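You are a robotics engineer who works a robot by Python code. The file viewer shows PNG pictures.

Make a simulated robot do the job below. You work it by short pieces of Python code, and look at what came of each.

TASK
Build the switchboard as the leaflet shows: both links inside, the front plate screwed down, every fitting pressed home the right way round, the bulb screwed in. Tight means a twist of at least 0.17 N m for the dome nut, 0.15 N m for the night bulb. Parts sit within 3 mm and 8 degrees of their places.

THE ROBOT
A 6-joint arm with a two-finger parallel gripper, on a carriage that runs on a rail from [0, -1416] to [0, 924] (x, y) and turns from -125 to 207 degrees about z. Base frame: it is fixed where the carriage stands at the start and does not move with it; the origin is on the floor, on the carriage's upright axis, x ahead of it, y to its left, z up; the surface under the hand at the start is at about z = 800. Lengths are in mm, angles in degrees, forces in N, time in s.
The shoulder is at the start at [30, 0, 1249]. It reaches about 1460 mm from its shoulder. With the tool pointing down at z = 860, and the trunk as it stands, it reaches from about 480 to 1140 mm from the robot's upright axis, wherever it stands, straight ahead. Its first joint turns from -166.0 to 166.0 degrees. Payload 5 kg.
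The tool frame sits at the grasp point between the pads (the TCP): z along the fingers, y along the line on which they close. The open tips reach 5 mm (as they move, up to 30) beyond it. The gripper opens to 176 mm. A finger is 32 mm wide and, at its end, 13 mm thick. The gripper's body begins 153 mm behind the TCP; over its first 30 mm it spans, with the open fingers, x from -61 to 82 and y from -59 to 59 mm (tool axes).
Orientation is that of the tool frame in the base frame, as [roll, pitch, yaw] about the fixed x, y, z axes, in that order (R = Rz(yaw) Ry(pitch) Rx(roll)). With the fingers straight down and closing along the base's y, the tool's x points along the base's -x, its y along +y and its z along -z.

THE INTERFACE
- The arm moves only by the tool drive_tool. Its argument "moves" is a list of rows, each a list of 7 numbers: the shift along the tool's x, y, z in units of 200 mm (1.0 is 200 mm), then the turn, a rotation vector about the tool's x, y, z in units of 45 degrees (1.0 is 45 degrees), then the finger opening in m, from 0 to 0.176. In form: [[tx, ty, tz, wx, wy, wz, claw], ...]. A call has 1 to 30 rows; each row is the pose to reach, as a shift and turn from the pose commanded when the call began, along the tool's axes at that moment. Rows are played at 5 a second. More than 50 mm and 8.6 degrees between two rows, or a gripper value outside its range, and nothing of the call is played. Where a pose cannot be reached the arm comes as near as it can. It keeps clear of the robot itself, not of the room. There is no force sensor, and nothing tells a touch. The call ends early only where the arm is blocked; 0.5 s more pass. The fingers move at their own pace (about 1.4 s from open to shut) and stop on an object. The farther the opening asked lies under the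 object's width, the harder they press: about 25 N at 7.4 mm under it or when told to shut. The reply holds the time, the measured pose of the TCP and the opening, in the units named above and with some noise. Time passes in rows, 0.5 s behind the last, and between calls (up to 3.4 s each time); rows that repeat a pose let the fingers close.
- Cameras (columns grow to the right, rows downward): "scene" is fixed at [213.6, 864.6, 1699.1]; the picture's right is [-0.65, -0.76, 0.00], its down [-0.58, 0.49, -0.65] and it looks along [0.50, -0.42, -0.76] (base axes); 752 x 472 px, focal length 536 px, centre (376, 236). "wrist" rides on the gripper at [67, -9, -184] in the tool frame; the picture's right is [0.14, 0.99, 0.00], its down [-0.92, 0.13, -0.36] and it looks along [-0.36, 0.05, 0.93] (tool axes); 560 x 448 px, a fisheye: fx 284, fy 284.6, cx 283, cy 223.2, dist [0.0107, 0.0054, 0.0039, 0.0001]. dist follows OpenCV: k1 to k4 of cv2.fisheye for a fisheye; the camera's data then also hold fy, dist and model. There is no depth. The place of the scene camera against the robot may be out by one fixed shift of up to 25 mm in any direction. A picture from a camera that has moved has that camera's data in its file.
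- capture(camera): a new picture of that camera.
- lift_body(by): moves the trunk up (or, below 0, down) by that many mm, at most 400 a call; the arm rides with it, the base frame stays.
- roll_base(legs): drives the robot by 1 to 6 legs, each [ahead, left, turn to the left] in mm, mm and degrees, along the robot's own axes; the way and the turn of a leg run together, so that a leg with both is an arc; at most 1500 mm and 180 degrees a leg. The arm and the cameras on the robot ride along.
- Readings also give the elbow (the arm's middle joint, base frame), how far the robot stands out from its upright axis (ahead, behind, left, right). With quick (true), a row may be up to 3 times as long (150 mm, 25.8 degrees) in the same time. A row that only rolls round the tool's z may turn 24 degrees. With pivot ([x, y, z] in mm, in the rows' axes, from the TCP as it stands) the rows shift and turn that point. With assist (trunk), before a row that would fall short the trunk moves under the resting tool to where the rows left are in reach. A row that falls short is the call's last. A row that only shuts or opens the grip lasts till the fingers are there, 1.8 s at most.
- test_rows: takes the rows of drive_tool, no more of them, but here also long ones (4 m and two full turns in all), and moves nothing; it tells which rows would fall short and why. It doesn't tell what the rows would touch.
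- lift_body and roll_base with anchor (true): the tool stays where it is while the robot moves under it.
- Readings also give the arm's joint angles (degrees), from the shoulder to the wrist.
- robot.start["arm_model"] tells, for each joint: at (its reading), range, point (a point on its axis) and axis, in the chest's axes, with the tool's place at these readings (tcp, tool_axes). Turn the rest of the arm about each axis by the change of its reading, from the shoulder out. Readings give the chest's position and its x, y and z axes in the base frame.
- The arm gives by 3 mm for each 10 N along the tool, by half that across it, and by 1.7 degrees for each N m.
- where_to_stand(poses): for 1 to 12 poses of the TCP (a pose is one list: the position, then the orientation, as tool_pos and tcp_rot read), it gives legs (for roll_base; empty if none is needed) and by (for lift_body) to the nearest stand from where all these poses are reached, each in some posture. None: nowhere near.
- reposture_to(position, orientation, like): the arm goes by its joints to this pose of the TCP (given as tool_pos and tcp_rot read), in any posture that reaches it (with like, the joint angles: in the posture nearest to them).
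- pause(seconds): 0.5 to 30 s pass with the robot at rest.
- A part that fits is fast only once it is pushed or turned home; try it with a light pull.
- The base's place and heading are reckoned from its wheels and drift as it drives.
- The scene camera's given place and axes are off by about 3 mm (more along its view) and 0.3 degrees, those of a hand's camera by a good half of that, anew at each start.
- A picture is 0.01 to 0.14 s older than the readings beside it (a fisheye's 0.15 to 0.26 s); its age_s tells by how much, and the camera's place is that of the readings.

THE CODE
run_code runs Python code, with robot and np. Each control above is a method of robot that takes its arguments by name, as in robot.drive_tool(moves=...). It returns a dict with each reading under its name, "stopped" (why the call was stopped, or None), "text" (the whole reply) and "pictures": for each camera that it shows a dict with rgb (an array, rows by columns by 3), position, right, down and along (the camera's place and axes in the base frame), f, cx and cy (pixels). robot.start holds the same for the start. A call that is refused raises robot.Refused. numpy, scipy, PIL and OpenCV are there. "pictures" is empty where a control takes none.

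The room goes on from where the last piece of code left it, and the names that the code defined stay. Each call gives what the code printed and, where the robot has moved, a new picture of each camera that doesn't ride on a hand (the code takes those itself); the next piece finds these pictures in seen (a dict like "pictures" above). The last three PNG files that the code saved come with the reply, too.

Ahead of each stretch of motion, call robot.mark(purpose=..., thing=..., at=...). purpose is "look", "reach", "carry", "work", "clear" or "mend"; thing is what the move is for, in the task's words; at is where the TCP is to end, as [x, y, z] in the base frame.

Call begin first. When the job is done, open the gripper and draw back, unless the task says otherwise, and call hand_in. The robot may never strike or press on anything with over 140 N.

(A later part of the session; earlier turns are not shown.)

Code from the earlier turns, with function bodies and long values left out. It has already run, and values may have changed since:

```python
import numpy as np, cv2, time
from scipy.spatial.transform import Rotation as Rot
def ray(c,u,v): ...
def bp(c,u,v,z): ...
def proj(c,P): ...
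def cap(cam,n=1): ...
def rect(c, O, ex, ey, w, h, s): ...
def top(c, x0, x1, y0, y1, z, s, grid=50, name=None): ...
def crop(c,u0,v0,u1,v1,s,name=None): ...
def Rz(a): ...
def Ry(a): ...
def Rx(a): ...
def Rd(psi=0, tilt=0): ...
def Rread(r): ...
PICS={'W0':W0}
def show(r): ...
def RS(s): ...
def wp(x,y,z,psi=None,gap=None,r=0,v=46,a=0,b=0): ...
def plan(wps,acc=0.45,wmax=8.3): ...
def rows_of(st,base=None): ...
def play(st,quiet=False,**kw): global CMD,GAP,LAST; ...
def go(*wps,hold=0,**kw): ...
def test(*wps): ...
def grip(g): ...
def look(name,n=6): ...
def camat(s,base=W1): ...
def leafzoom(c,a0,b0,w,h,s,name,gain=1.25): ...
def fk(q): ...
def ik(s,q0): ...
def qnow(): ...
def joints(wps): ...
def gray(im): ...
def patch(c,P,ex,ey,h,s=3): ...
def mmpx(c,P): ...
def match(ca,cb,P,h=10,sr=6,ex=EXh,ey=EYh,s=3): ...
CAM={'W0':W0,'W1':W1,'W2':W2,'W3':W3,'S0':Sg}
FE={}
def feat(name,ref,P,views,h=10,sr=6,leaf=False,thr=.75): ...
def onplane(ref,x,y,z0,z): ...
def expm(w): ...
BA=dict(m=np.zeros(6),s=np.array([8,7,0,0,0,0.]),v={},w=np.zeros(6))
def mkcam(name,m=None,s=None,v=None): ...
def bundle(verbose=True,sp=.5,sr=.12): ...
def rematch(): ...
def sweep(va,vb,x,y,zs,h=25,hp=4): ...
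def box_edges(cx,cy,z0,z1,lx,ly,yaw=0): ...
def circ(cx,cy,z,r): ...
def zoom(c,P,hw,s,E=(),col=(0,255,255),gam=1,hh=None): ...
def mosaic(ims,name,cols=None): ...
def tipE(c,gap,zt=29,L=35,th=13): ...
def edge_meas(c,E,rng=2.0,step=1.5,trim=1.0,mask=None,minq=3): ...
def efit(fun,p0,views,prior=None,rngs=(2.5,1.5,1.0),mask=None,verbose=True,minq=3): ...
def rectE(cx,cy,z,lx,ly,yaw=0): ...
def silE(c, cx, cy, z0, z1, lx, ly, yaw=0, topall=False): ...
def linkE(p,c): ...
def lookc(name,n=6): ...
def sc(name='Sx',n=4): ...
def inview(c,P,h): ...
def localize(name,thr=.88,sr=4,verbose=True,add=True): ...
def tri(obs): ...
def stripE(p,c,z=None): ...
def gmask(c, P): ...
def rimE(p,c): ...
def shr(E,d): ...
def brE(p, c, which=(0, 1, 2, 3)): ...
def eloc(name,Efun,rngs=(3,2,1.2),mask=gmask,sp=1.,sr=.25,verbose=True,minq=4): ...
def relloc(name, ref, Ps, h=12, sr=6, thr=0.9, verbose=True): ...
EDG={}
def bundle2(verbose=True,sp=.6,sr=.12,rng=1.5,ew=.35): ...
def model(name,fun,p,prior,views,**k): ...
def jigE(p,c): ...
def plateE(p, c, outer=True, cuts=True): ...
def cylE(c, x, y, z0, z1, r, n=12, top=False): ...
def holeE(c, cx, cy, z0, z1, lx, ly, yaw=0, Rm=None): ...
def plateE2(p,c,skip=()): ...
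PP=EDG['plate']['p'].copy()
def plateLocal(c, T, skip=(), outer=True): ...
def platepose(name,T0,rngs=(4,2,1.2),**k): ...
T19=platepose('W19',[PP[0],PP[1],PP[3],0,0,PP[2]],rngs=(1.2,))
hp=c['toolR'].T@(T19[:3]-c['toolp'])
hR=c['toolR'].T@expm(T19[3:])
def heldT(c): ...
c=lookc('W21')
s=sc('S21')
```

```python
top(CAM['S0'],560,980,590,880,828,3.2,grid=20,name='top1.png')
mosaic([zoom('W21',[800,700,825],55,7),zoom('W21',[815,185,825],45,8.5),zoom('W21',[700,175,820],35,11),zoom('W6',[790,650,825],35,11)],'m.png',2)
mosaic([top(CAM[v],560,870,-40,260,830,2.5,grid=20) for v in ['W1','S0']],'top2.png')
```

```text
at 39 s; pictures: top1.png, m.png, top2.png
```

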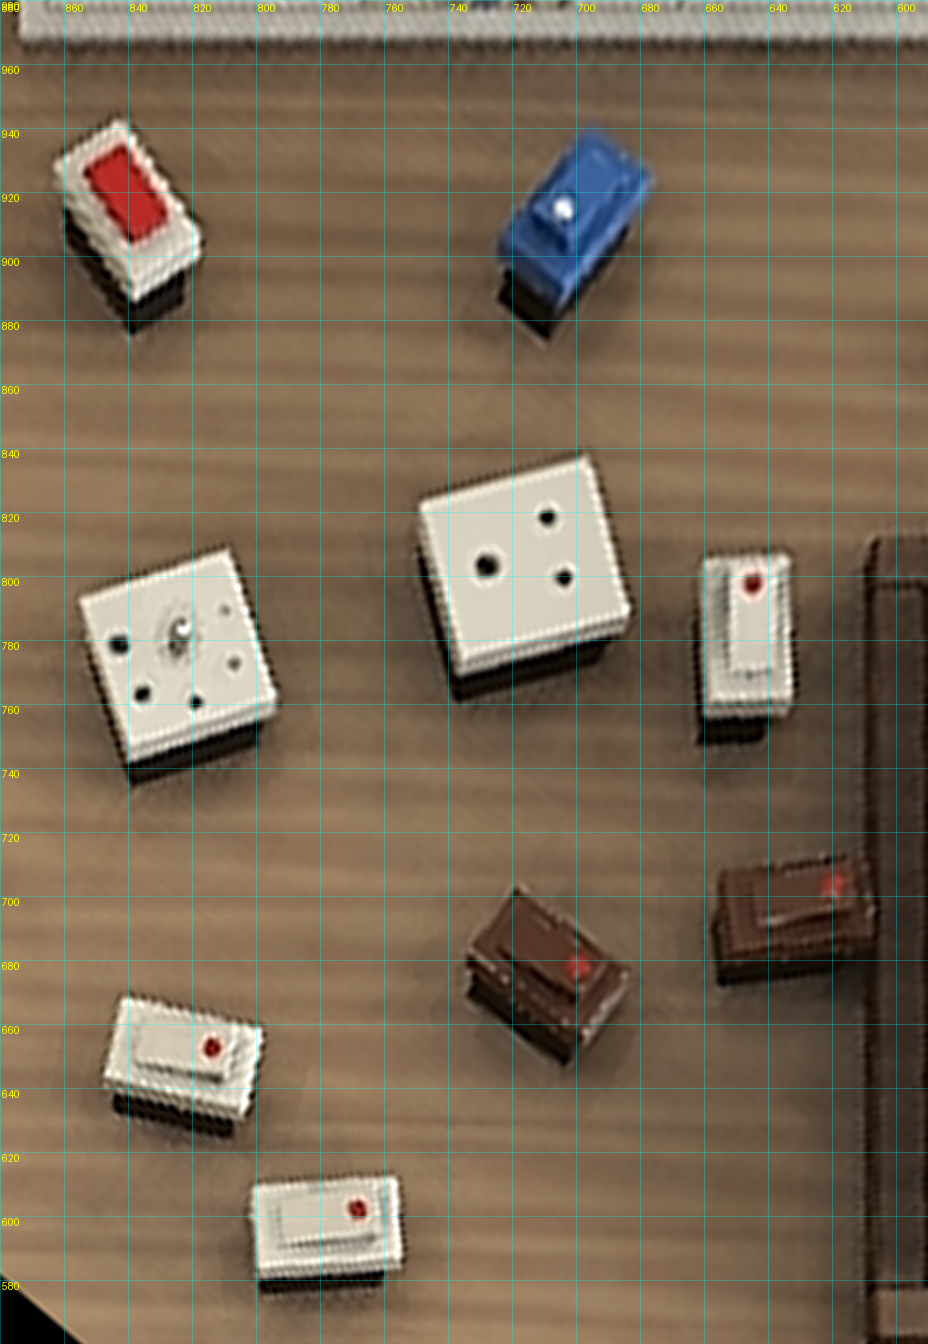

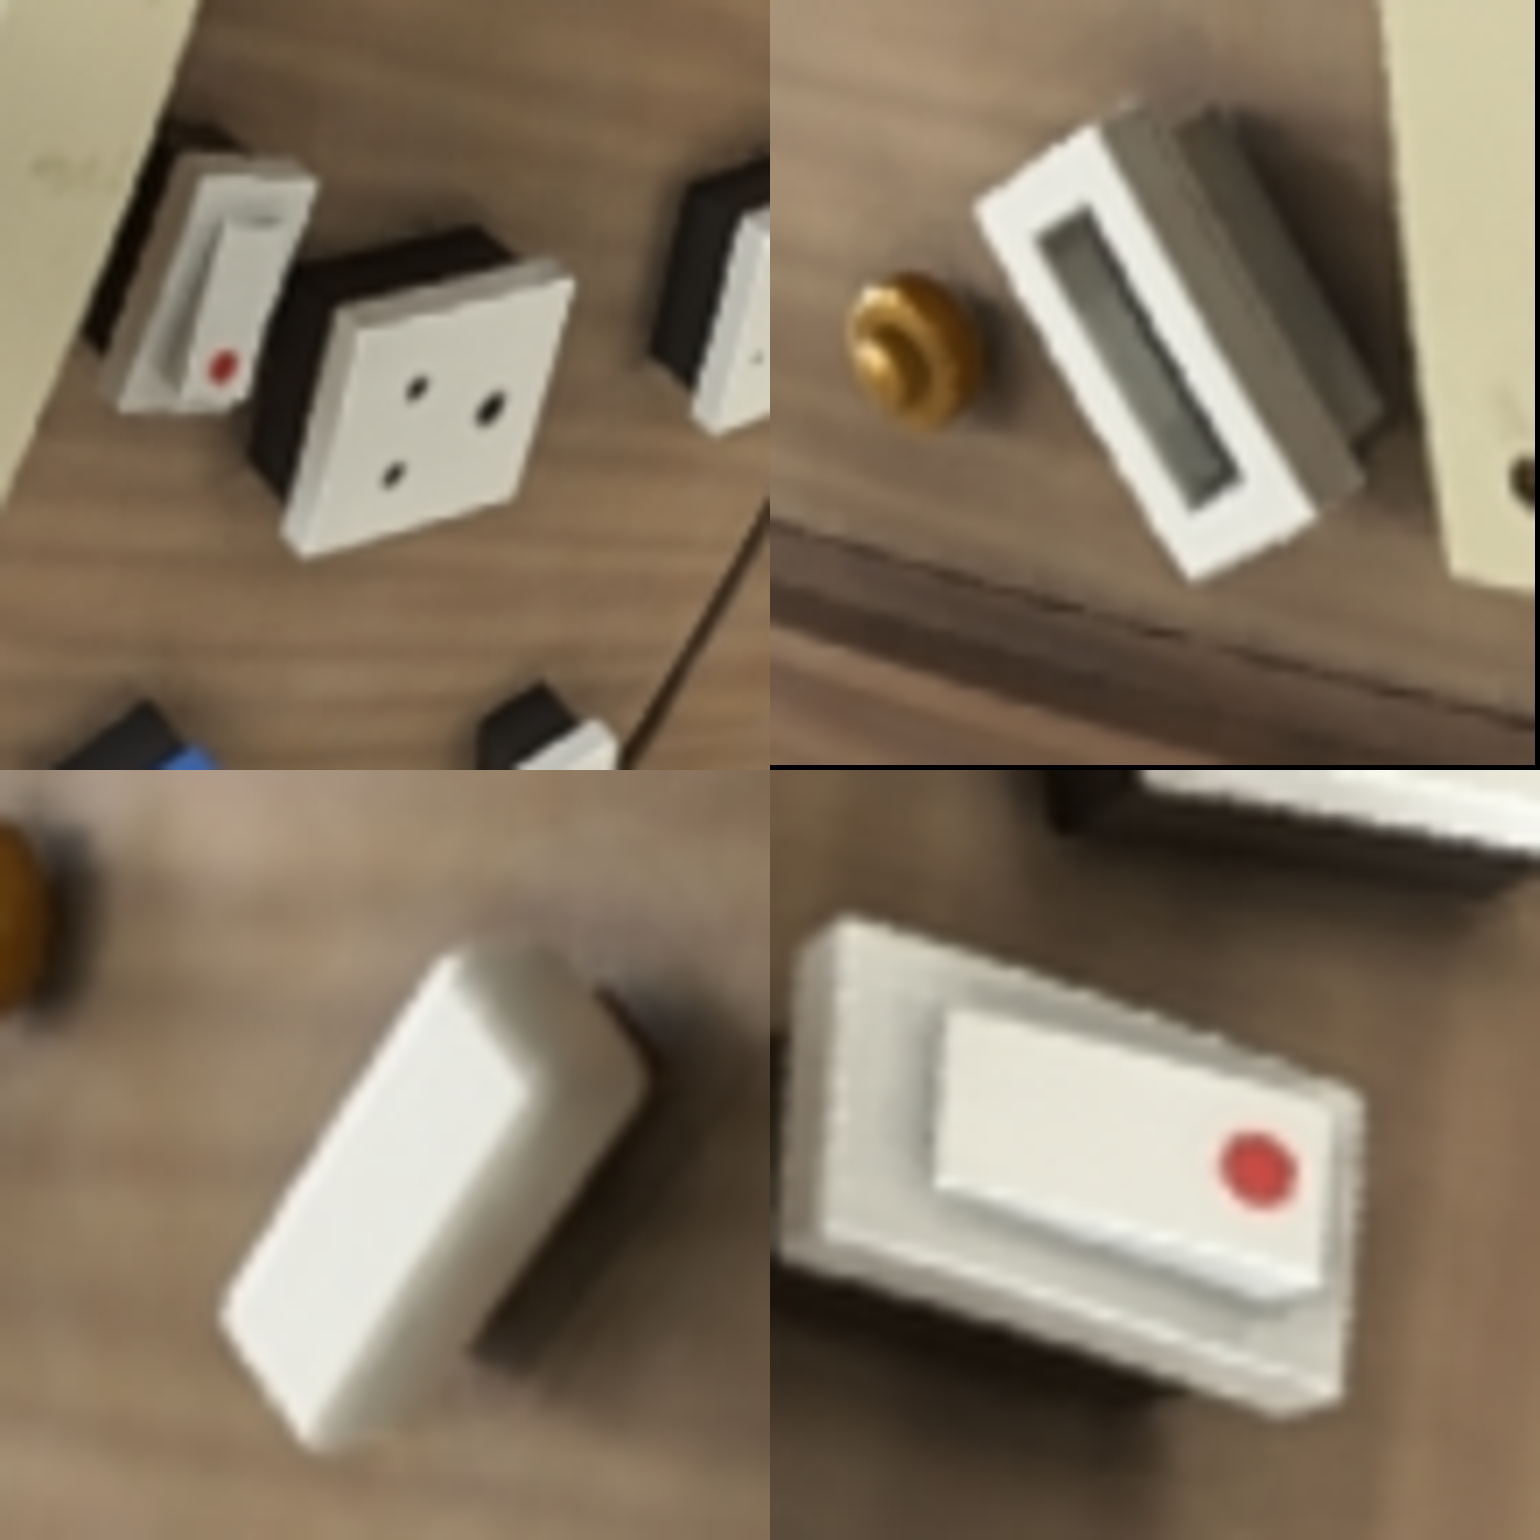

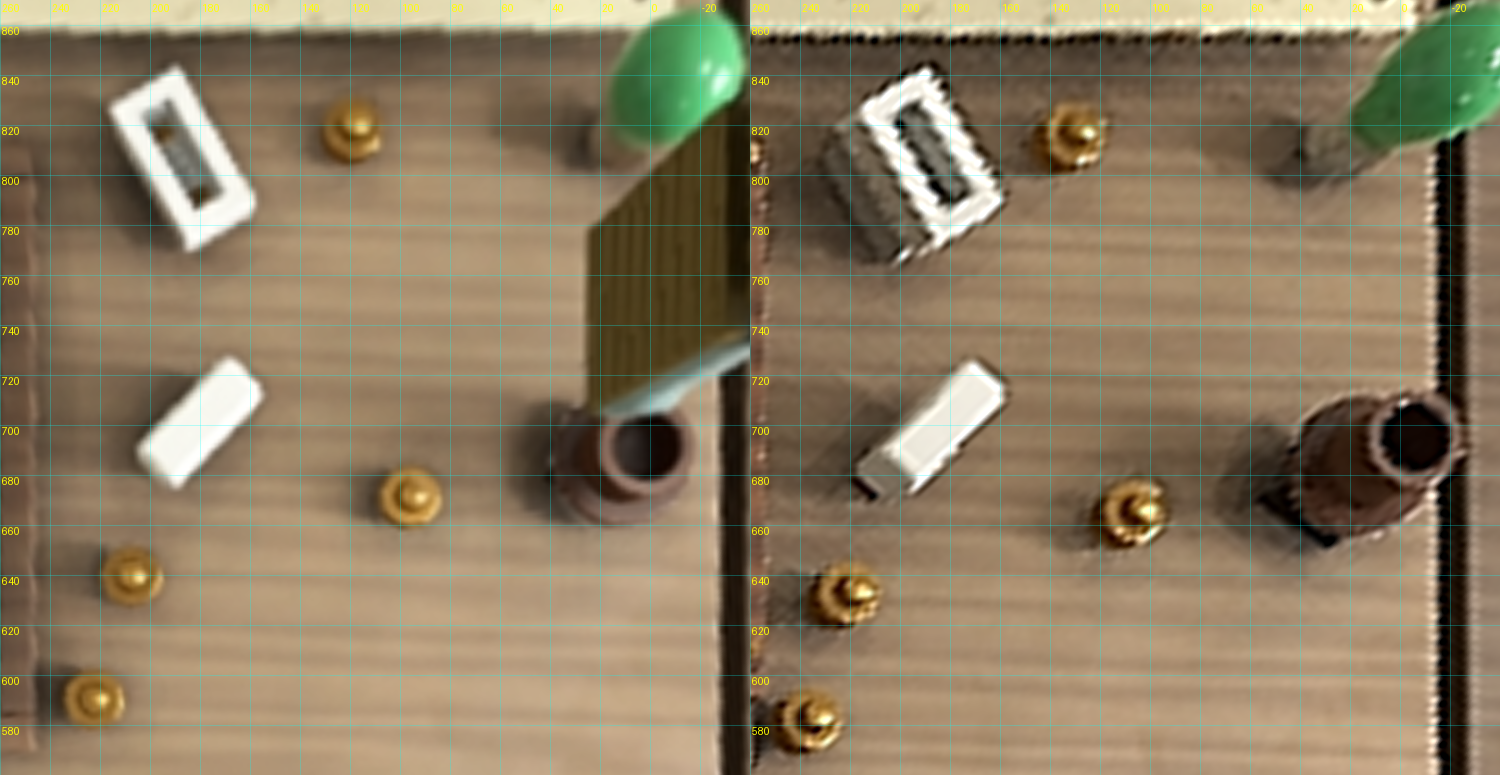

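```python
def flE(p,c): return shr(silE(c,p[0],p[1],p[3]-p[4],p[3],p[5],p[6],p[2]),1.5)
def baseE(p,c): return shr(rectE(p[0],p[1],p[3],p[5],p[6],p[2]),1.5)+shr(rectE(p[0],p[1],p[3],p[7],p[8],p[2]),1)
PT={}
for k,p,vs in [('wA',[783,647,2,828,6,46,27],['S0','W3','W5','W6','W10','W1']),('bA',[698,633,-83,828,6,46,27],['S0','W3','W5','W6']),('sock',[806,716,105,828,6,54,54],['S0','W21','W1']),('reg',[777,824,-164,828,6,50,50],['S0','W1'])]:
    print(k,end=' '); PT[k]=efit(flE,p,vs,prior=[5,5,5,3,2,2,2],mask=gmask,minq=6)
PT['fb']=efit(baseE,[807,187,30,831,0,64,32,40,12],['W21','W1','W18','W20'],prior=[5,5,5,3,2,2,2,2,2],mask=gmask,minq=6,rngs=(3,2,1.2))
mosaic([zoom(v,np.r_[PT[k][:2],825],h,380//(2*h),(baseE if k=='fb' else flE)(PT[k],CAM[v])) for k,v,h in [('wA','W6',38),('wA','W3',38),('wA','W21',38),('wA','S0',19),('sock','W21',38),('sock','S0',27),('bA','W6',38),('bA','W3',38),('fb','W21',38),('fb','W1',27),('fb','S0',19),('reg','S0',27)]],'m.png',4)
T=platepose('W21',heldT(CAM['W21']))
print('scene, free'); Ts=efit(lambda T,c:plateLocal(c,T),T,['S21'],prior=[10,10,10,5,5,5],rngs=(1.5,1),minq=6)
print('scene, z fixed'); Ts=efit(lambda T,c:plateLocal(c,T),T,['S21'],prior=[10,10,.01,.01,.01,5],rngs=(1.5,1),minq=6)
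print('scene, plate at its old place'); Ts=efit(lambda T,c:plateLocal(c,T),T19,['S0'],prior=[10,10,.01,.01,.01,5],rngs=(1.5,1),minq=6)
print('scene, rim'); efit(rimE,EDG['rim']['p'],['S0'],prior=[3,3,1,.01,.01,.01,.01],rngs=(1.5,1));
```

```text
wA fit [782.48 646.25   2.19 829.17   7.57  45.18  26.04] sd [0.03 0.02 0.08 0.16 0.37 0.22 0.15] [(34, 0.07), (75, 0.13), (70, 0.1), (89, 0.07), (95, 0.07), 0]
bA fit [697.7  631.96 -83.39 831.15  10.15  41.16  23.56] sd [0.03 0.07 0.15 0.1  0.16 0.15 0.08] [(20, 0.34), (53, 0.11), (38, 0.21), (66, 0.15)]
sock fit [805.08 716.24 104.91 828.15   7.77  55.5   51.45] sd [0.09 0.09 0.19 0.18 0.36 0.28 0.3 ] [(60, 0.07), (74, 0.08), 0]
reg fit [ 776.44  824.23 -161.94  830.07    9.51   48.17   48.39] sd [0.17 0.09 0.28 0.35 0.65 0.43 0.26] [(58, 0.04), (22, 0.14)]
fit [806.51 185.86  30.22 830.99   0.    66.23  31.89  39.3   13.92] sd [0.09 0.08 0.15 0.08 2.   0.18 0.11 0.41 0.15] [(118, 0.05), (19, 0.23), (25, 0.3), (28, 0.17)]
fit [695.15 425.04 867.97   0.07   0.01   0.06] sd [0.01 0.02 0.02 0.01 0.02 0.01] [(1371, 0.12)]
scene, free
fit [693.71 427.78 870.9    0.12   0.53  -0.04] sd [0.21 0.19 0.38 0.05 0.05 0.03] [(658, 0.15)]
scene, z fixed
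fit [695.32 426.25 867.97   0.05   0.01   0.02] sd [0.04 0.04 0.01 0.01 0.01 0.03] [(655, 0.21)]
scene, plate at its old place
fit [975.43 144.73 820.34   0.01  -0.     0.09] sd [0.07 0.06 0.01 0.01 0.01 0.04] [(476, 0.13)]
scene, rim
fit [695.1  424.94   0.05 845.35 219.44 319.98   9.55] sd [0.03 0.04 0.02 0.01 0.01 0.01 0.01] [(574, 0.09)]
at 39 s; pictures: m.png
```

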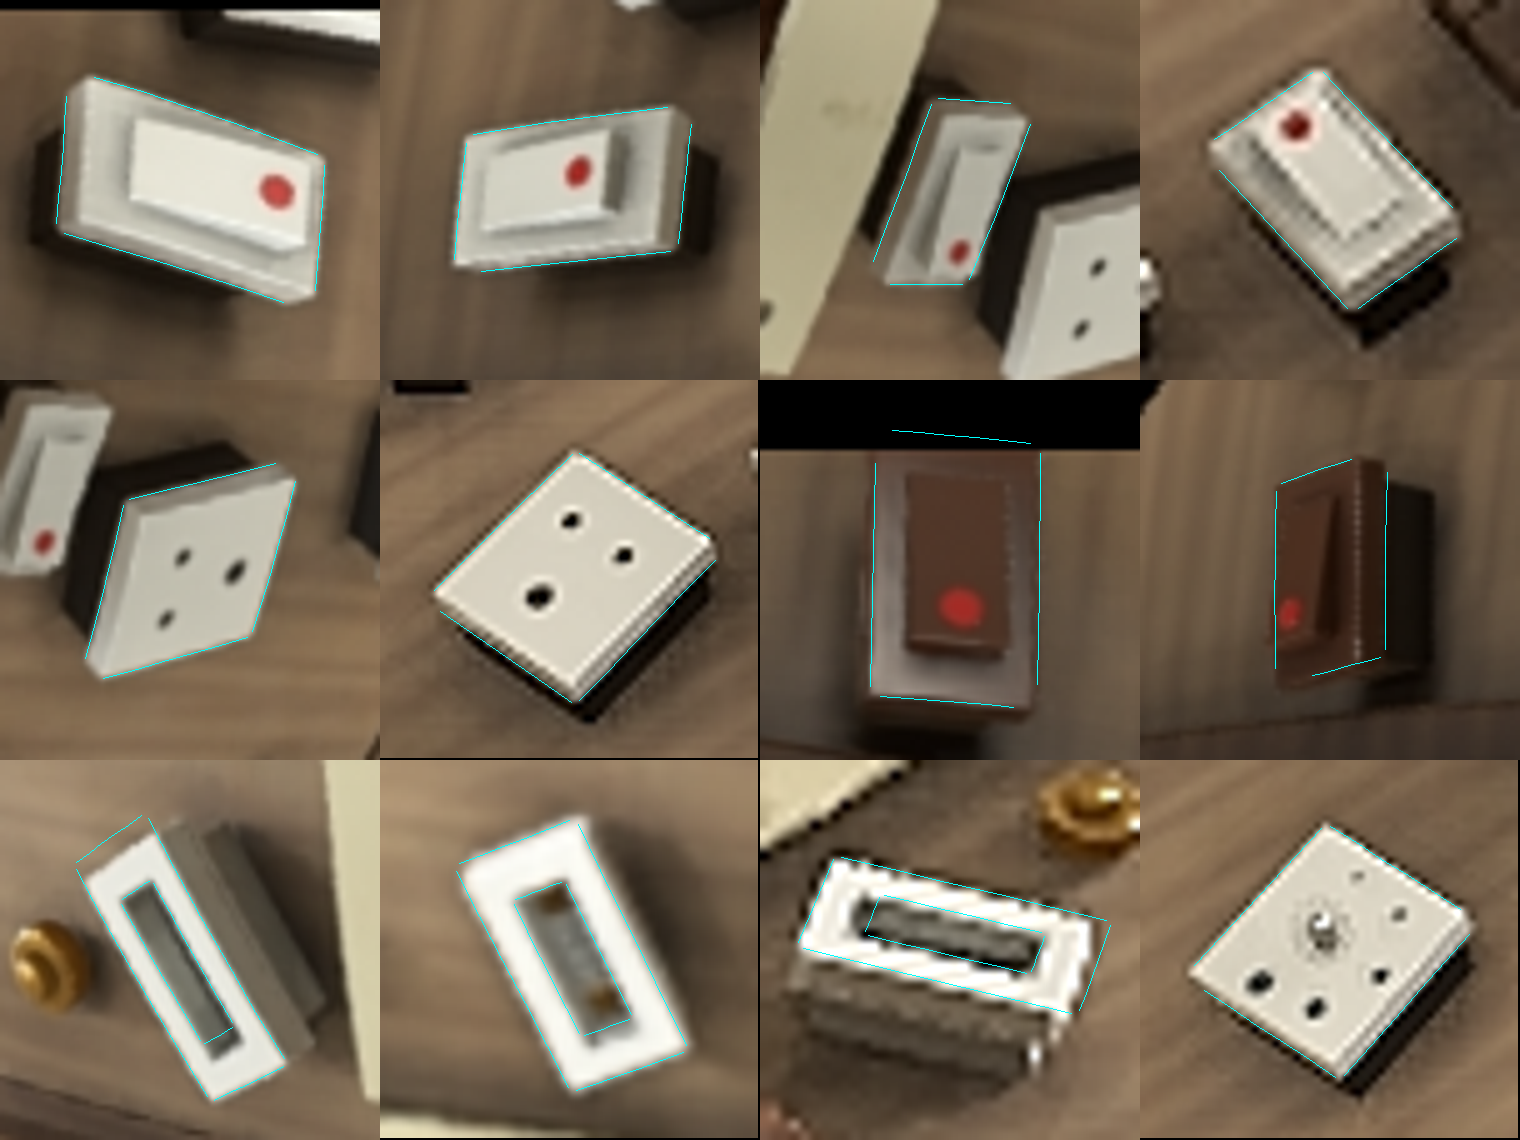

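```python
PT['fb']=efit(baseE,[808,186.8,30.2,831,0,62,31.8,43.5,13.9],['W21','W1','W18','W20'],prior=[5,5,5,3,2,2,2,2,2],mask=gmask,minq=6,rngs=(2,1.2))
def tedgeE(p,c): return [(np.array([p[0]+p[1]*(y-400)/400,y,p[2]]),np.array([p[0]+p[1]*(y+50-400)/400,y+50,p[2]])) for y in np.arange(100,750,50)]
def tmask(c,P):
    if c.get('model')!='fisheye': return P[1]<780
    return gmask(c,P) and proj(c,P)[1]>3
def nutE(p,c): return cylE(c,p[0],p[1],p[2],p[3],p[4],n=8)[:8]+cylE(c,p[0],p[1],p[2],p[3],p[4],n=8)[8:16]
model('wA',flE,PT['wA'],[5,5,5,3,2,2,2],['S0','W3','W5','W6','W10','W21'])
model('sock',flE,PT['sock'],[5,5,5,3,2,2,2],['S0','W21'])
model('fb',baseE,PT['fb'],[5,5,5,3,2,2,2,2,2],['W21','W1','W18','W20','S0'])
te=efit(tedgeE,[547,0,800],['W1'],prior=[5,2,.01],mask=tmask,rngs=(4,2,1))
model('tedge',tedgeE,te,[5,2,2],['W1','W21','W0'],mask=tmask)
EDG['plate']['views']+=['W19']
model('held',lambda T,c:plateLocal(c,T),T,[10,10,10,5,5,5],['W21','S21'])
print(feat('dotW3','W6',FE['dotW2']['P'],['W21','W3','W5','W10'],h=4,sr=3,thr=.8), feat('dotB3','W6',FE['dotB2']['P'],['W21','W3','W5','W10'],h=4,sr=3,thr=.8))
BA['v']['W20']=BA['v']['W19'].copy()
bundle2(False,rng=2); bundle2(rng=1.2)
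mosaic([zoom('W21',[547,425,800],250,3,tedgeE(EDG['tedge']['p'],None),hh=50)],'m.png')
```

```text
fit [808.6  187.04  30.27 830.96  -0.    61.47  31.89  44.62  13.93] sd [0.06 0.08 0.15 0.08 2.   0.11 0.12 0.22 0.14] [(129, 0.06), (7, 0.27), (28, 0.32), (35, 0.15)]
fit [545.12  -0.02 800.  ] sd [0.05 0.13 0.01] [(173, 0.22)]
 W21:0.99 W3:0.99 W5:0.99 W10:1.00  W21:0.00 W3:0.69 W5:0.70 W10:0.99
mount [-1.87  1.16 -0.63  0.04  0.31 -0.19] sd [0.36 0.35 0.85 0.05 0.05 0.06]
scene [11.65 -3.    0.06  0.38  0.05 -0.05] sd [1.25 1.18 1.57 0.05 0.07 0.06]
S0 16 rms 0.08  [('rim', 0.1), ('plate', 0.19), ('wA', 0.08), ('sock', 0.06), ('fb', 0.12)]
S21 0   [('held', 0.17)]
W0 2 rms 0.05 [ 0.53 -0.08 -0.25  0.13 -0.16 -0.11] [('rim', 0.18), ('tedge', 0.21)]
W1 7 rms 0.17 [ 0.37 -0.47 -0.14  0.01 -0.17 -0.12] [('rim', 0.2), ('plate', 0.21), ('fb', 0.11), ('tedge', 0.27)]
W10 6 rms 0.04 [-0.21  0.66 -1.01  0.02  0.03  0.11] [('rim', 0.28), ('wA', 0.07)]
W13 4 rms 0.04 [-0.08 -0.28  0.36  0.01  0.11 -0.15] [('rim', 0.18), ('plate', 0.22)]
W15 0  [-0.37 -0.18 -0.32 -0.05  0.2   0.19] [('rim', 0.13), ('plate', 0.3)]
W17 0  [-0.58  0.04 -3.5   0.05  0.05 -0.12] [('rim', 0.11)]
W18 0  [ 0.32  0.05  1.89  0.31  0.24 -0.01] [('rim', 0.12), ('plate', 0.11), ('fb', 0.09)]
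W19 0  [-0.27  0.35  0.35 -0.    0.09  0.05] [('plate', 0.1)]
W2 15 rms 0.15 [-1.38 -1.39 -0.03 -0.06  0.37  0.02] []
W20 0  [-0.1  -0.03  0.04  0.    0.01  0.01] [('fb', 0.04)]
W21 1 rms 0.02 [-0.17  0.59  0.14 -0.    0.1  -0.06] [('wA', 0.11), ('sock', 0.06), ('fb', 0.06), ('tedge', 0.15), ('held', 0.12)]
W3 19 rms 0.08 [ 1.13  0.39 -0.74 -0.26 -0.08 -0.14] [('rim', 0.14), ('wA', 0.12)]
W4 13 rms 0.05 [ 0.3  -0.25 -0.84 -0.03  0.1   0.08] [('rim', 0.11)]
W5 14 rms 0.05 [-0.01 -0.4  -1.09  0.09 -0.06  0.08] [('rim', 0.11), ('wA', 0.11)]
W6 6 rms 0.03 [-0.32 -0.2   0.47 -0.01 -0.02  0.15] [('rim', 0.26), ('wA', 0.05)]
rim [695.52 424.68   0.11 845.35 219.44 319.7    9.55]
plate [975.93 144.87   0.24 821.02 220.34 320.29 -50.32  40.75  21.33  34.79 107.83  44.27  44.02  36.02  50.4   46.18 -27.96  52.35  24.6  -96.78  36.2
  38.13   3.23]
wA [782.83 645.86   2.22 829.55   8.28  44.79  25.78]
sock [804.7  715.89 104.8  829.04   7.58  55.51  51.35]
fb [808.65 187.35  30.45 830.51  -0.    61.53  31.8   44.71  13.98]
tedge [545.4   -0.28 798.6 ]
held [695.29 426.09 868.32   0.03   0.17  -0.  ]
at 39 s; pictures: m.png
```

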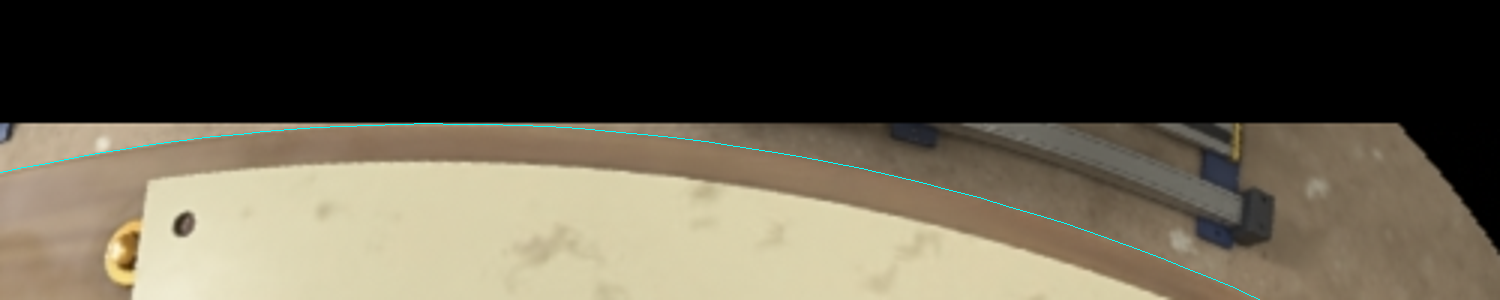

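```python
go(wp(724.6,422.65,885,0.07,r=1.5,v=4),wp(724.6,422.65,878,v=3))
c=lookc('W22'); BA['v']['W22']=BA['v']['W21'].copy()
def lmE(c,keys=('wA','sock','fb','tedge')): return sum([EDG[k]['fun'](EDG[k]['p'],c) for k in keys],[])
c=eloc('W22',lmE,rngs=(2,1.2),sp=np.array([1,1,5]))
T=platepose('W22',heldT(c)); print('rigid',heldT(c))
ims=[]
for a,b in [(1,1),(1,-1),(-1,1),(-1,-1)]:
    h=T[:3]+expm(T[3:])@[a*96,b*146,0]; ims.append(zoom(c,h,12,16))
s=sc('S22')
for a,b in [(1,1),(1,-1),(-1,1),(-1,-1)]:
    h=T[:3]+expm(T[3:])@[a*96,b*146,0]; ims.append(zoom(s,h,12,16))
mosaic(ims,'m.png',4)
```

```text
rows 4 t 39.9 cmd [724.6 422.6 878.    0.1   0.    0. ] err [-1.1 -0.5 -0.6] rot err [ 0.   0.2 -0.2] gap 28.1 J [-1.1, 48.3, 0.0, 114.7, 0.0, 17.2, 1.0] chest z 1248.3
W22 337 edge pts, med 0.09 corr [ 0.17  0.19  0.1   0.04  0.01 -0.14]
fit [695.87 424.34 857.69  -0.01   0.02   0.01] sd [0.01 0.02 0.02 0.01 0.02 0.01] [(1356, 0.12)]
rigid [695.5 423.9 857.4   0.1  -0.1   0. ]
at 40 s; pictures: scene, m.png
```

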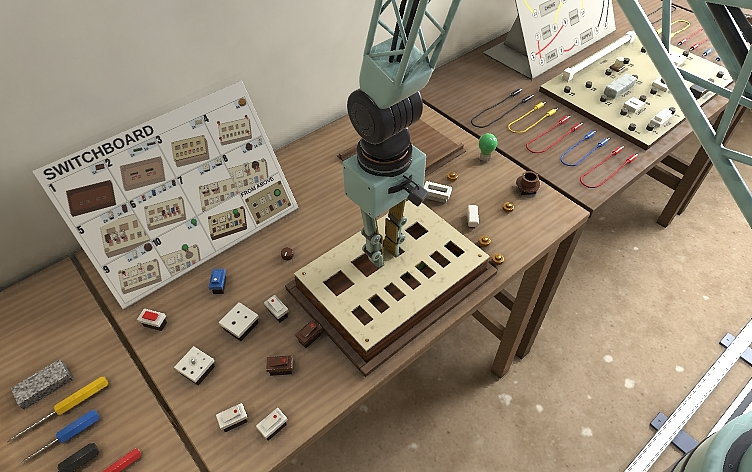

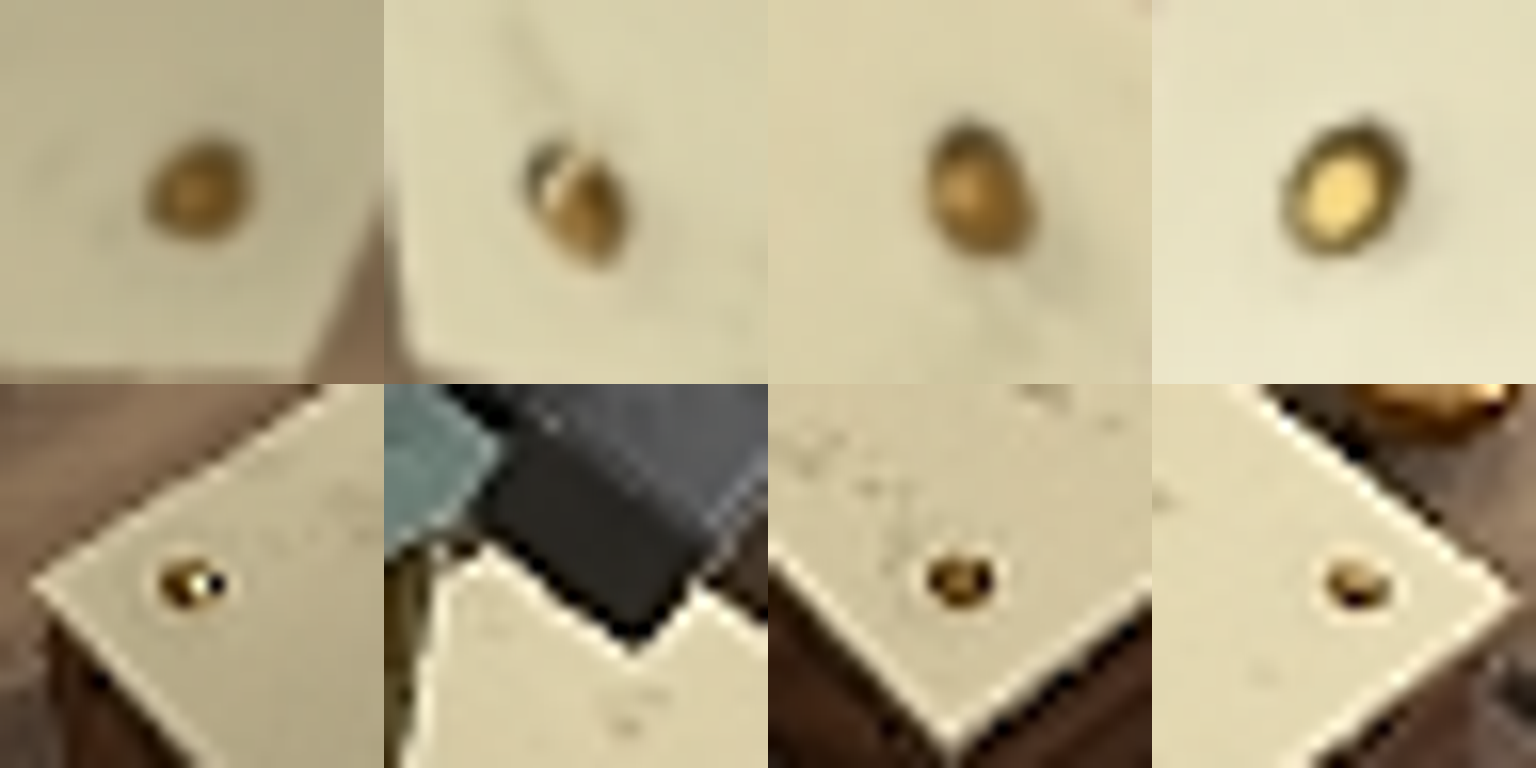

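```python
go(wp(724.5,422.75,866,0.07,v=5))
c=lookc('W23'); PICS['W23']['load']=True; BA['v']['W23']=BA['v']['W22']+[0,0,3,0,0,0]
c=eloc('W23',lmE,rngs=(2,1.2),sp=np.array([1,1,5]))
T=platepose('W23',heldT(c)); print('rigid',heldT(c))
ims=[]
for a,b in [(1,1),(1,-1),(-1,1),(-1,-1)]:
    h=T[:3]+expm(T[3:])@[a*96,b*146,0]; ims.append(zoom(c,h,12,16,cylE(c,h[0],h[1],h[2],858,3)))
s=sc('S23')
for a,b in [(1,1),(1,-1),(-1,1),(-1,-1)]:
    h=T[:3]+expm(T[3:])@[a*96,b*146,0]; ims.append(zoom(s,h,12,16))
mosaic(ims,'m.png',4)
# the dome nuts
NU=[np.array(p,float) for p in [(590,222),(642,207),(676,88),(831,113)]]
ims=[]
for v,k,h in [('W21',1,16),('W21',2,16),('W21',3,16),('W15',1,16),('S0',0,12),('S0',1,12),('W1',0,12),('W1',3,12)]:
    ims.append(zoom(v,[*NU[k],806],h,384//(2*h),cylE(CAM[v],*NU[k],800,808,12)+circ(*NU[k],808,12)+circ(*NU[k],808,6),gam=.8))
mosaic(ims,'m2.png',4)
```

```text
rows 3 t 40.7 cmd [724.5 422.8 866.    0.1   0.    0. ] err [0.1 0.6 5.2] rot err [ 0.   0.3 -0.2] gap 28.1 J [-1.1, 49.0, 0.0, 114.5, 0.1, 16.8, 0.9] chest z 1248.5
W23 328 edge pts, med 0.08 corr [ 0.06  0.27  4.3   0.11  0.06 -0.15]
fit [695.61 424.53 849.93   0.06  -0.03   0.  ] sd [0.01 0.02 0.02 0.01 0.02 0.01] [(1355, 0.12)]
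rigid [695.3 424.1 849.6   0.2  -0.1  -0. ]
at 41 s; pictures: scene, m.png, m2.png
```

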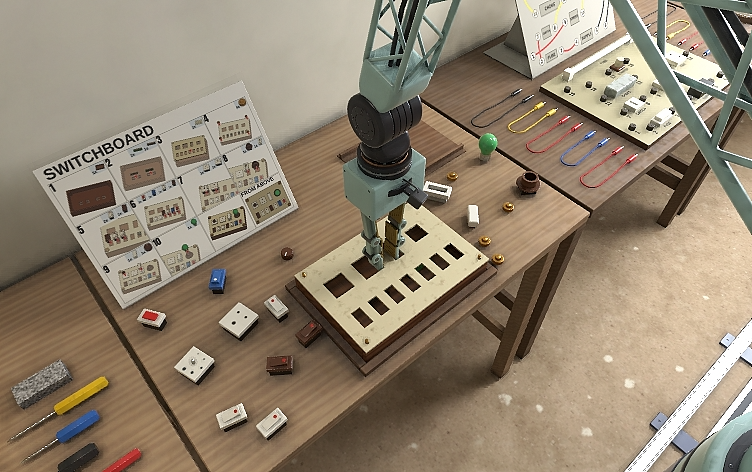

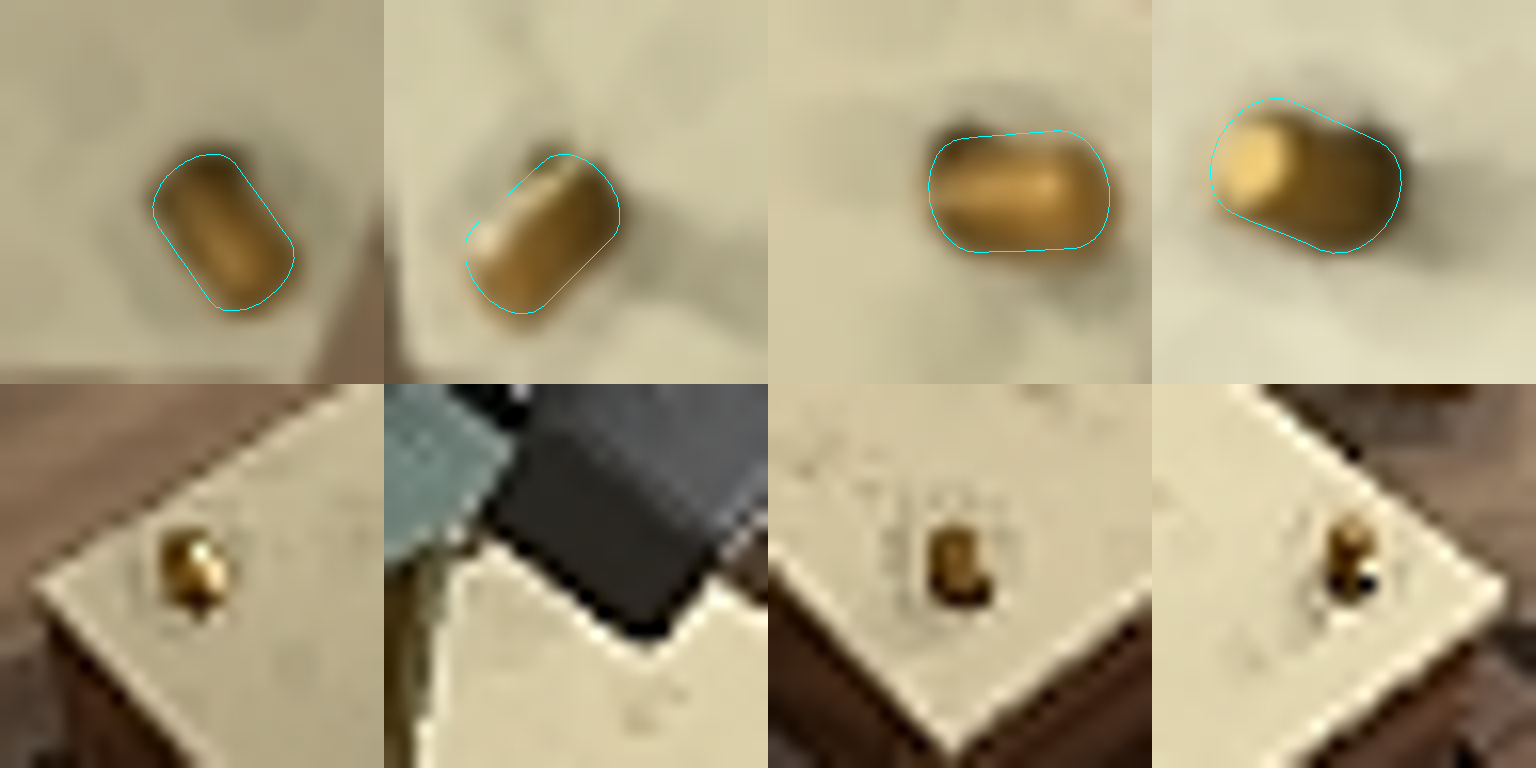

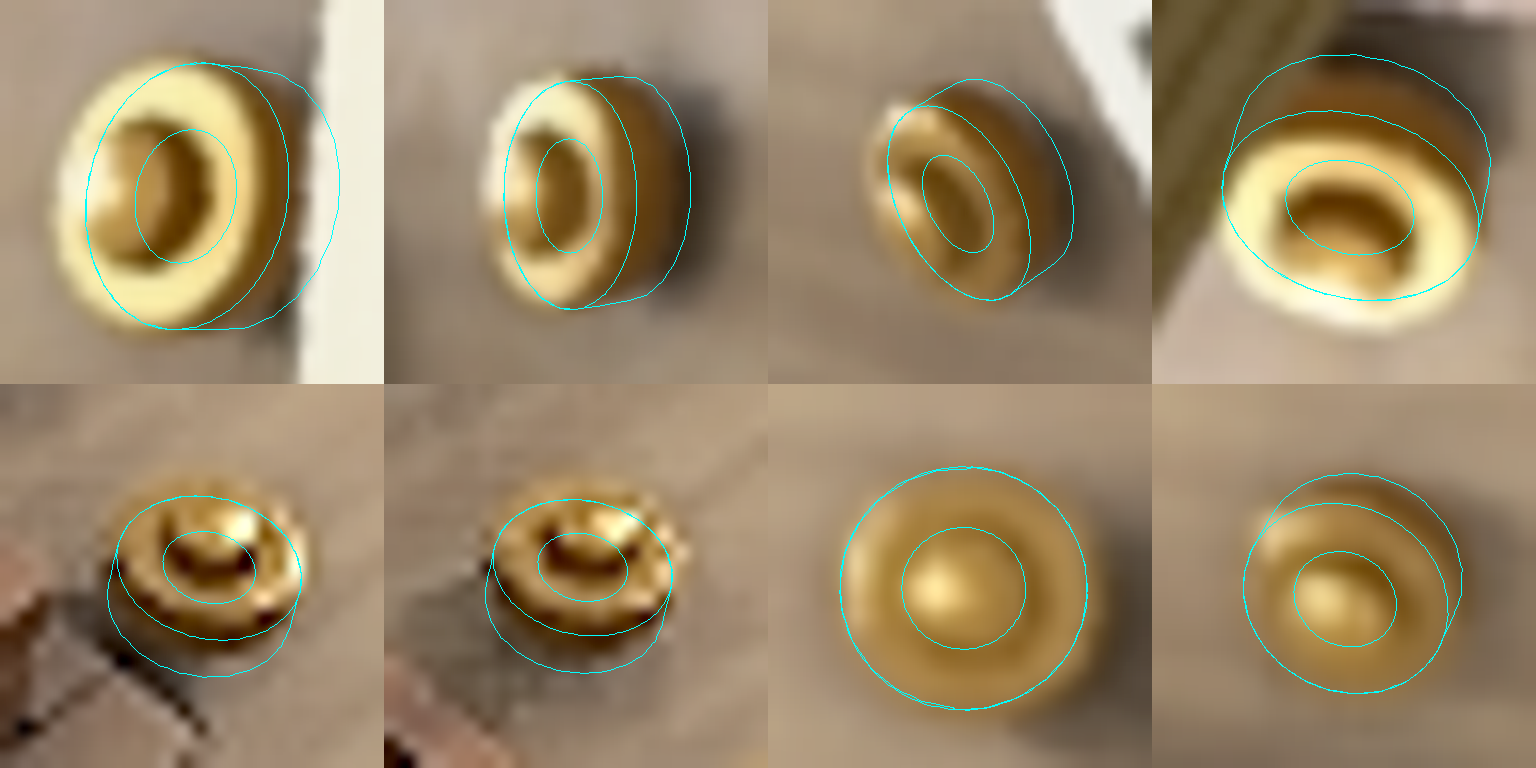

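```python
robot.mark(purpose='work',thing='front plate',at=[724.5,422.8,862])
go(wp(724.5,422.75,862,0.07,v=4))
c=lookc('W24'); PICS['W24']['load']=True; BA['v']['W24']=BA['v']['W23']+[0,0,4,0,0,0]
c=eloc('W24',lmE,rngs=(2,1.2),sp=np.array([1,1,15]))
T=platepose('W24',heldT(c)); print('rigid',heldT(c)); TP=T.copy()
def nutsE(p,c):
    E=[]
    for k in range(4):
        if (c.get('nuts') is not None) and k not in c['nuts']: continue
        E+=cylE(c,p[3+2*k],p[4+2*k],p[0],p[1],p[2],n=10)[:20]
        d=c['position'][:2]-p[3+2*k:5+2*k]; a0=np.arctan2(d[1],d[0]); t=a0+np.linspace(-1.2,1.2,9)
        P=np.c_[p[3+2*k]+p[2]*np.cos(t),p[4+2*k]+p[2]*np.sin(t),np.full(9,p[1])]; E+=list(zip(P[:-1],P[1:]))
    return E
CAM['W21']['nuts']=[1,2,3]; CAM['W24']['nuts']=[2,3]; CAM['W15']['nuts']=[1]
pn=efit(nutsE,np.r_[802,811,12.5,np.ravel(NU)],['W21','W24','W15','W1','W0','S0'],prior=[3,3,1]+[3]*8,minq=6,rngs=(2,1.5,1))
NU=[pn[3+2*k:5+2*k] for k in range(4)]; ims=[]
for v,k,h in [('W21',1,16),('W21',2,16),('W21',3,16),('W15',1,16),('S0',0,12),('S0',1,12),('W1',0,12),('W18',3,16)]:
    ims.append(zoom(v,[*NU[k],806],h,384//(2*h),cylE(CAM[v],*NU[k],pn[0],pn[1],pn[2])+circ(*NU[k],pn[1],pn[2])+circ(*NU[k],pn[1],6.5),gam=.8))
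mosaic(ims,'m2.png',4)
s=sc('S24'); mosaic([zoom(s,[600,570,835],25,14),zoom('S0',[600,570,835],25,14)],'m.png')
```

```text
rows 2 t 41.3 cmd [724.5 422.8 862.    0.1   0.    0. ] err [0.1 0.6 9.2] rot err [ 0.   0.3 -0.2] gap 28.1 J [-1.1, 49.0, 0.0, 114.5, 0.1, 16.8, 0.9] chest z 1249.5
W24 327 edge pts, med 0.08 corr [ 0.21  0.26  8.26  0.09  0.05 -0.15]
fit [695.76 424.51 849.93   0.06  -0.04   0.  ] sd [0.01 0.02 0.02 0.01 0.02 0.01] [(1357, 0.12)]
rigid [695.4 424.1 849.6   0.2  -0.1  -0. ]
fit [804.16 812.51  11.92 590.55 222.62 642.23 207.44 675.01  90.29 829.21 114.97] sd [0.13 0.09 0.04 0.14 0.13 0.08 0.1  0.08 0.11 0.12 0.14] [(76, 0.28), (46, 0.25), (26, 0.22), (80, 0.22), (76, 0.41), (93, 0.2)]
at 41 s; pictures: scene, m2.png, m.png
```

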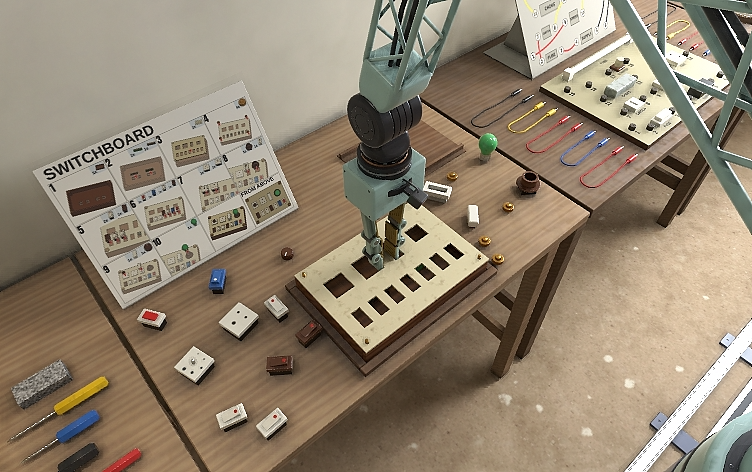

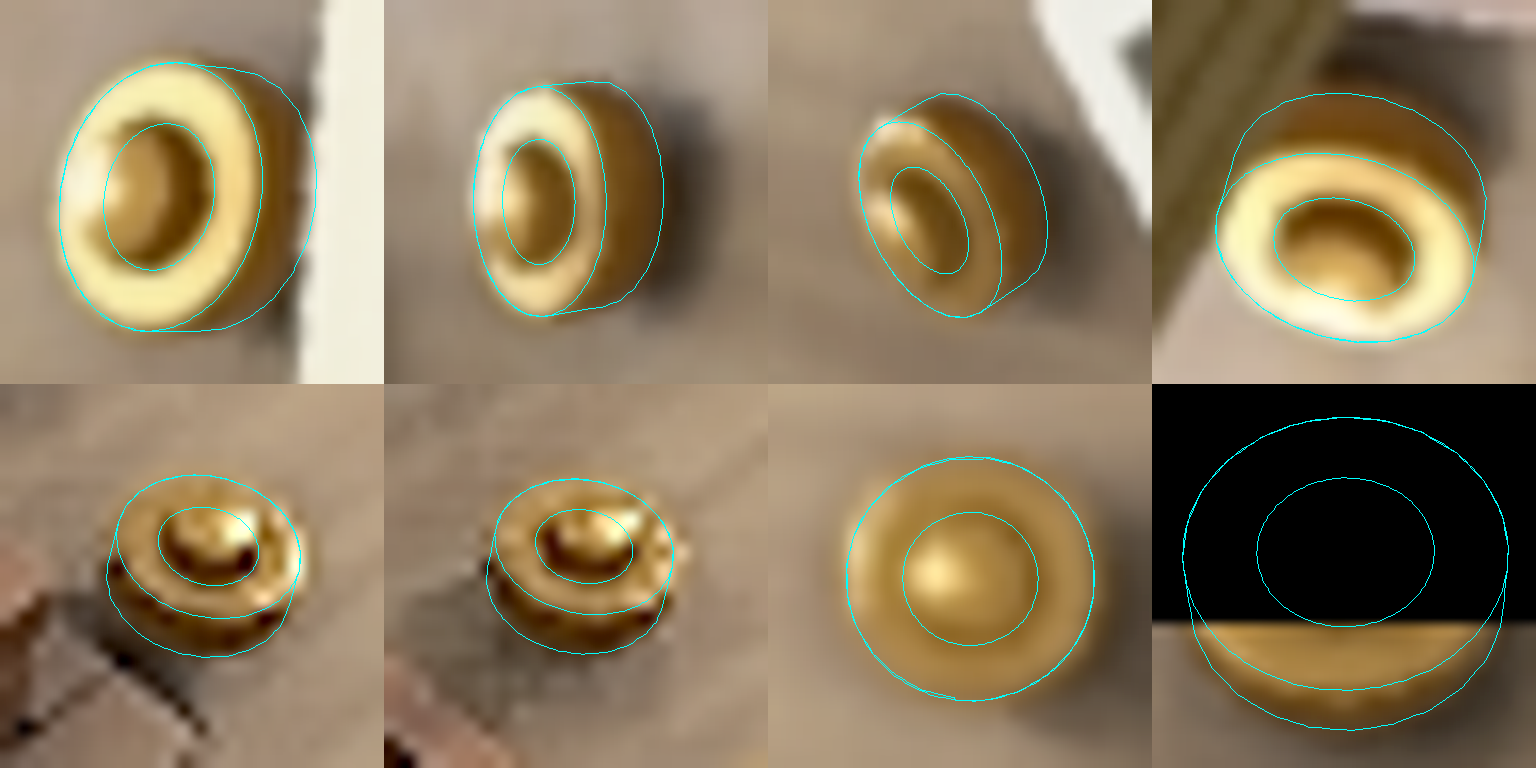

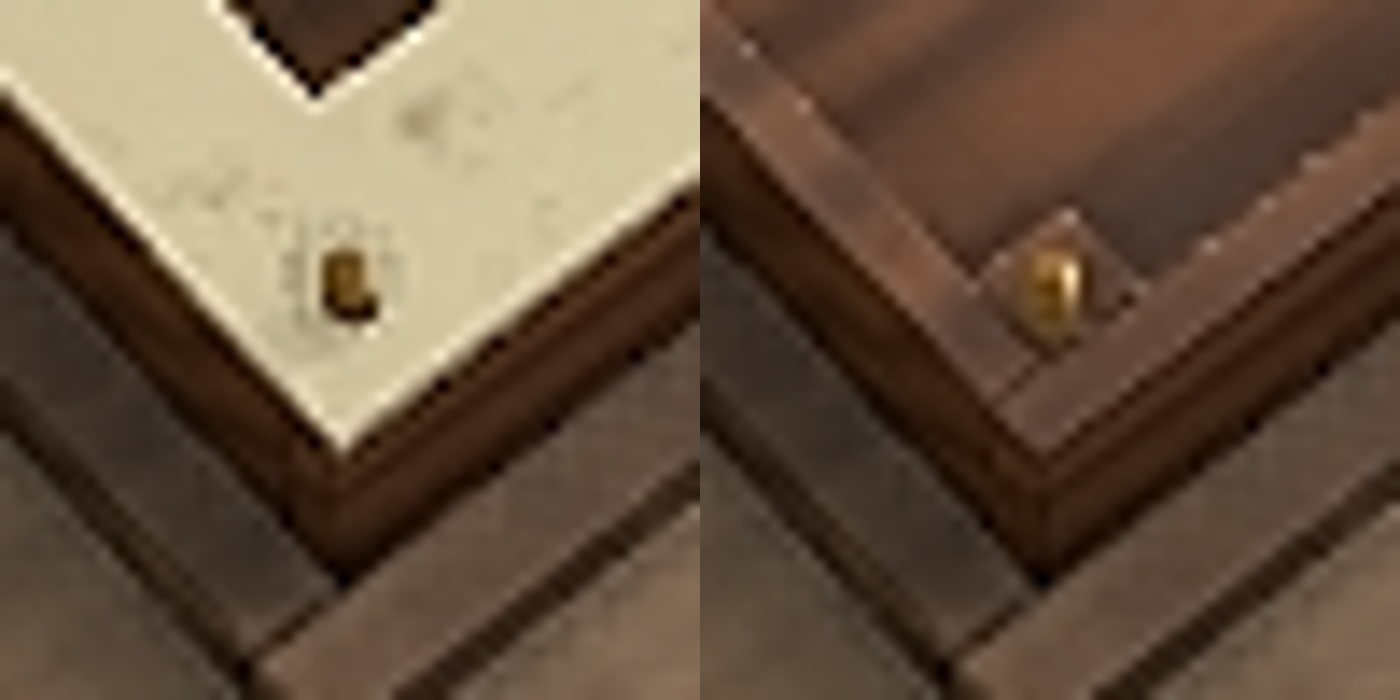

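```python
mosaic([top(CAM['S24'],740,1100,-40,320,812,2.1,grid=20),top(CAM['W24'],740,1100,-40,320,812,2.1,grid=20)],'top1.png')
def sphE(c,C,r,n=24):
    C=np.array(C,float); d=C-c['position']; D=np.linalg.norm(d); d/=D; a=np.cross(d,[0,0,1.]); a/=np.linalg.norm(a); b=np.cross(a,d)
    t=np.linspace(-.5,np.pi+.5,n+1); P=C-d*r*r/D+r*np.sqrt(1-r*r/D/D)*(np.cos(t)[:,None]*a+np.sin(t)[:,None]*b); return list(zip(P[:-1],P[1:]))
pbulb=efit(lambda p,c:sphE(c,p[:3],p[3]),[815,22,862,21],['W0','W1','S0'],rngs=(4,3,2,1),mask=gmask,minq=8)
mosaic([zoom(v,pbulb[:3]-[0,0,15],h,400//(2*h),sphE(CAM[v],pbulb[:3],pbulb[3])) for v,h in [('W0',25),('W1',25),('S0',25)]]+[zoom(v,[683,20,825],h,400//(2*h),gam=.7) for v,h in [('W0',25),('W1',25),('S0',20)]],'m.png',3)
```

```text
fit [815.77  16.93 867.73  22.54] sd [22.3  31.89 31.39  0.89] [0, 0, (21, 0.08)]
at 41 s; pictures: top1.png, m.png
```

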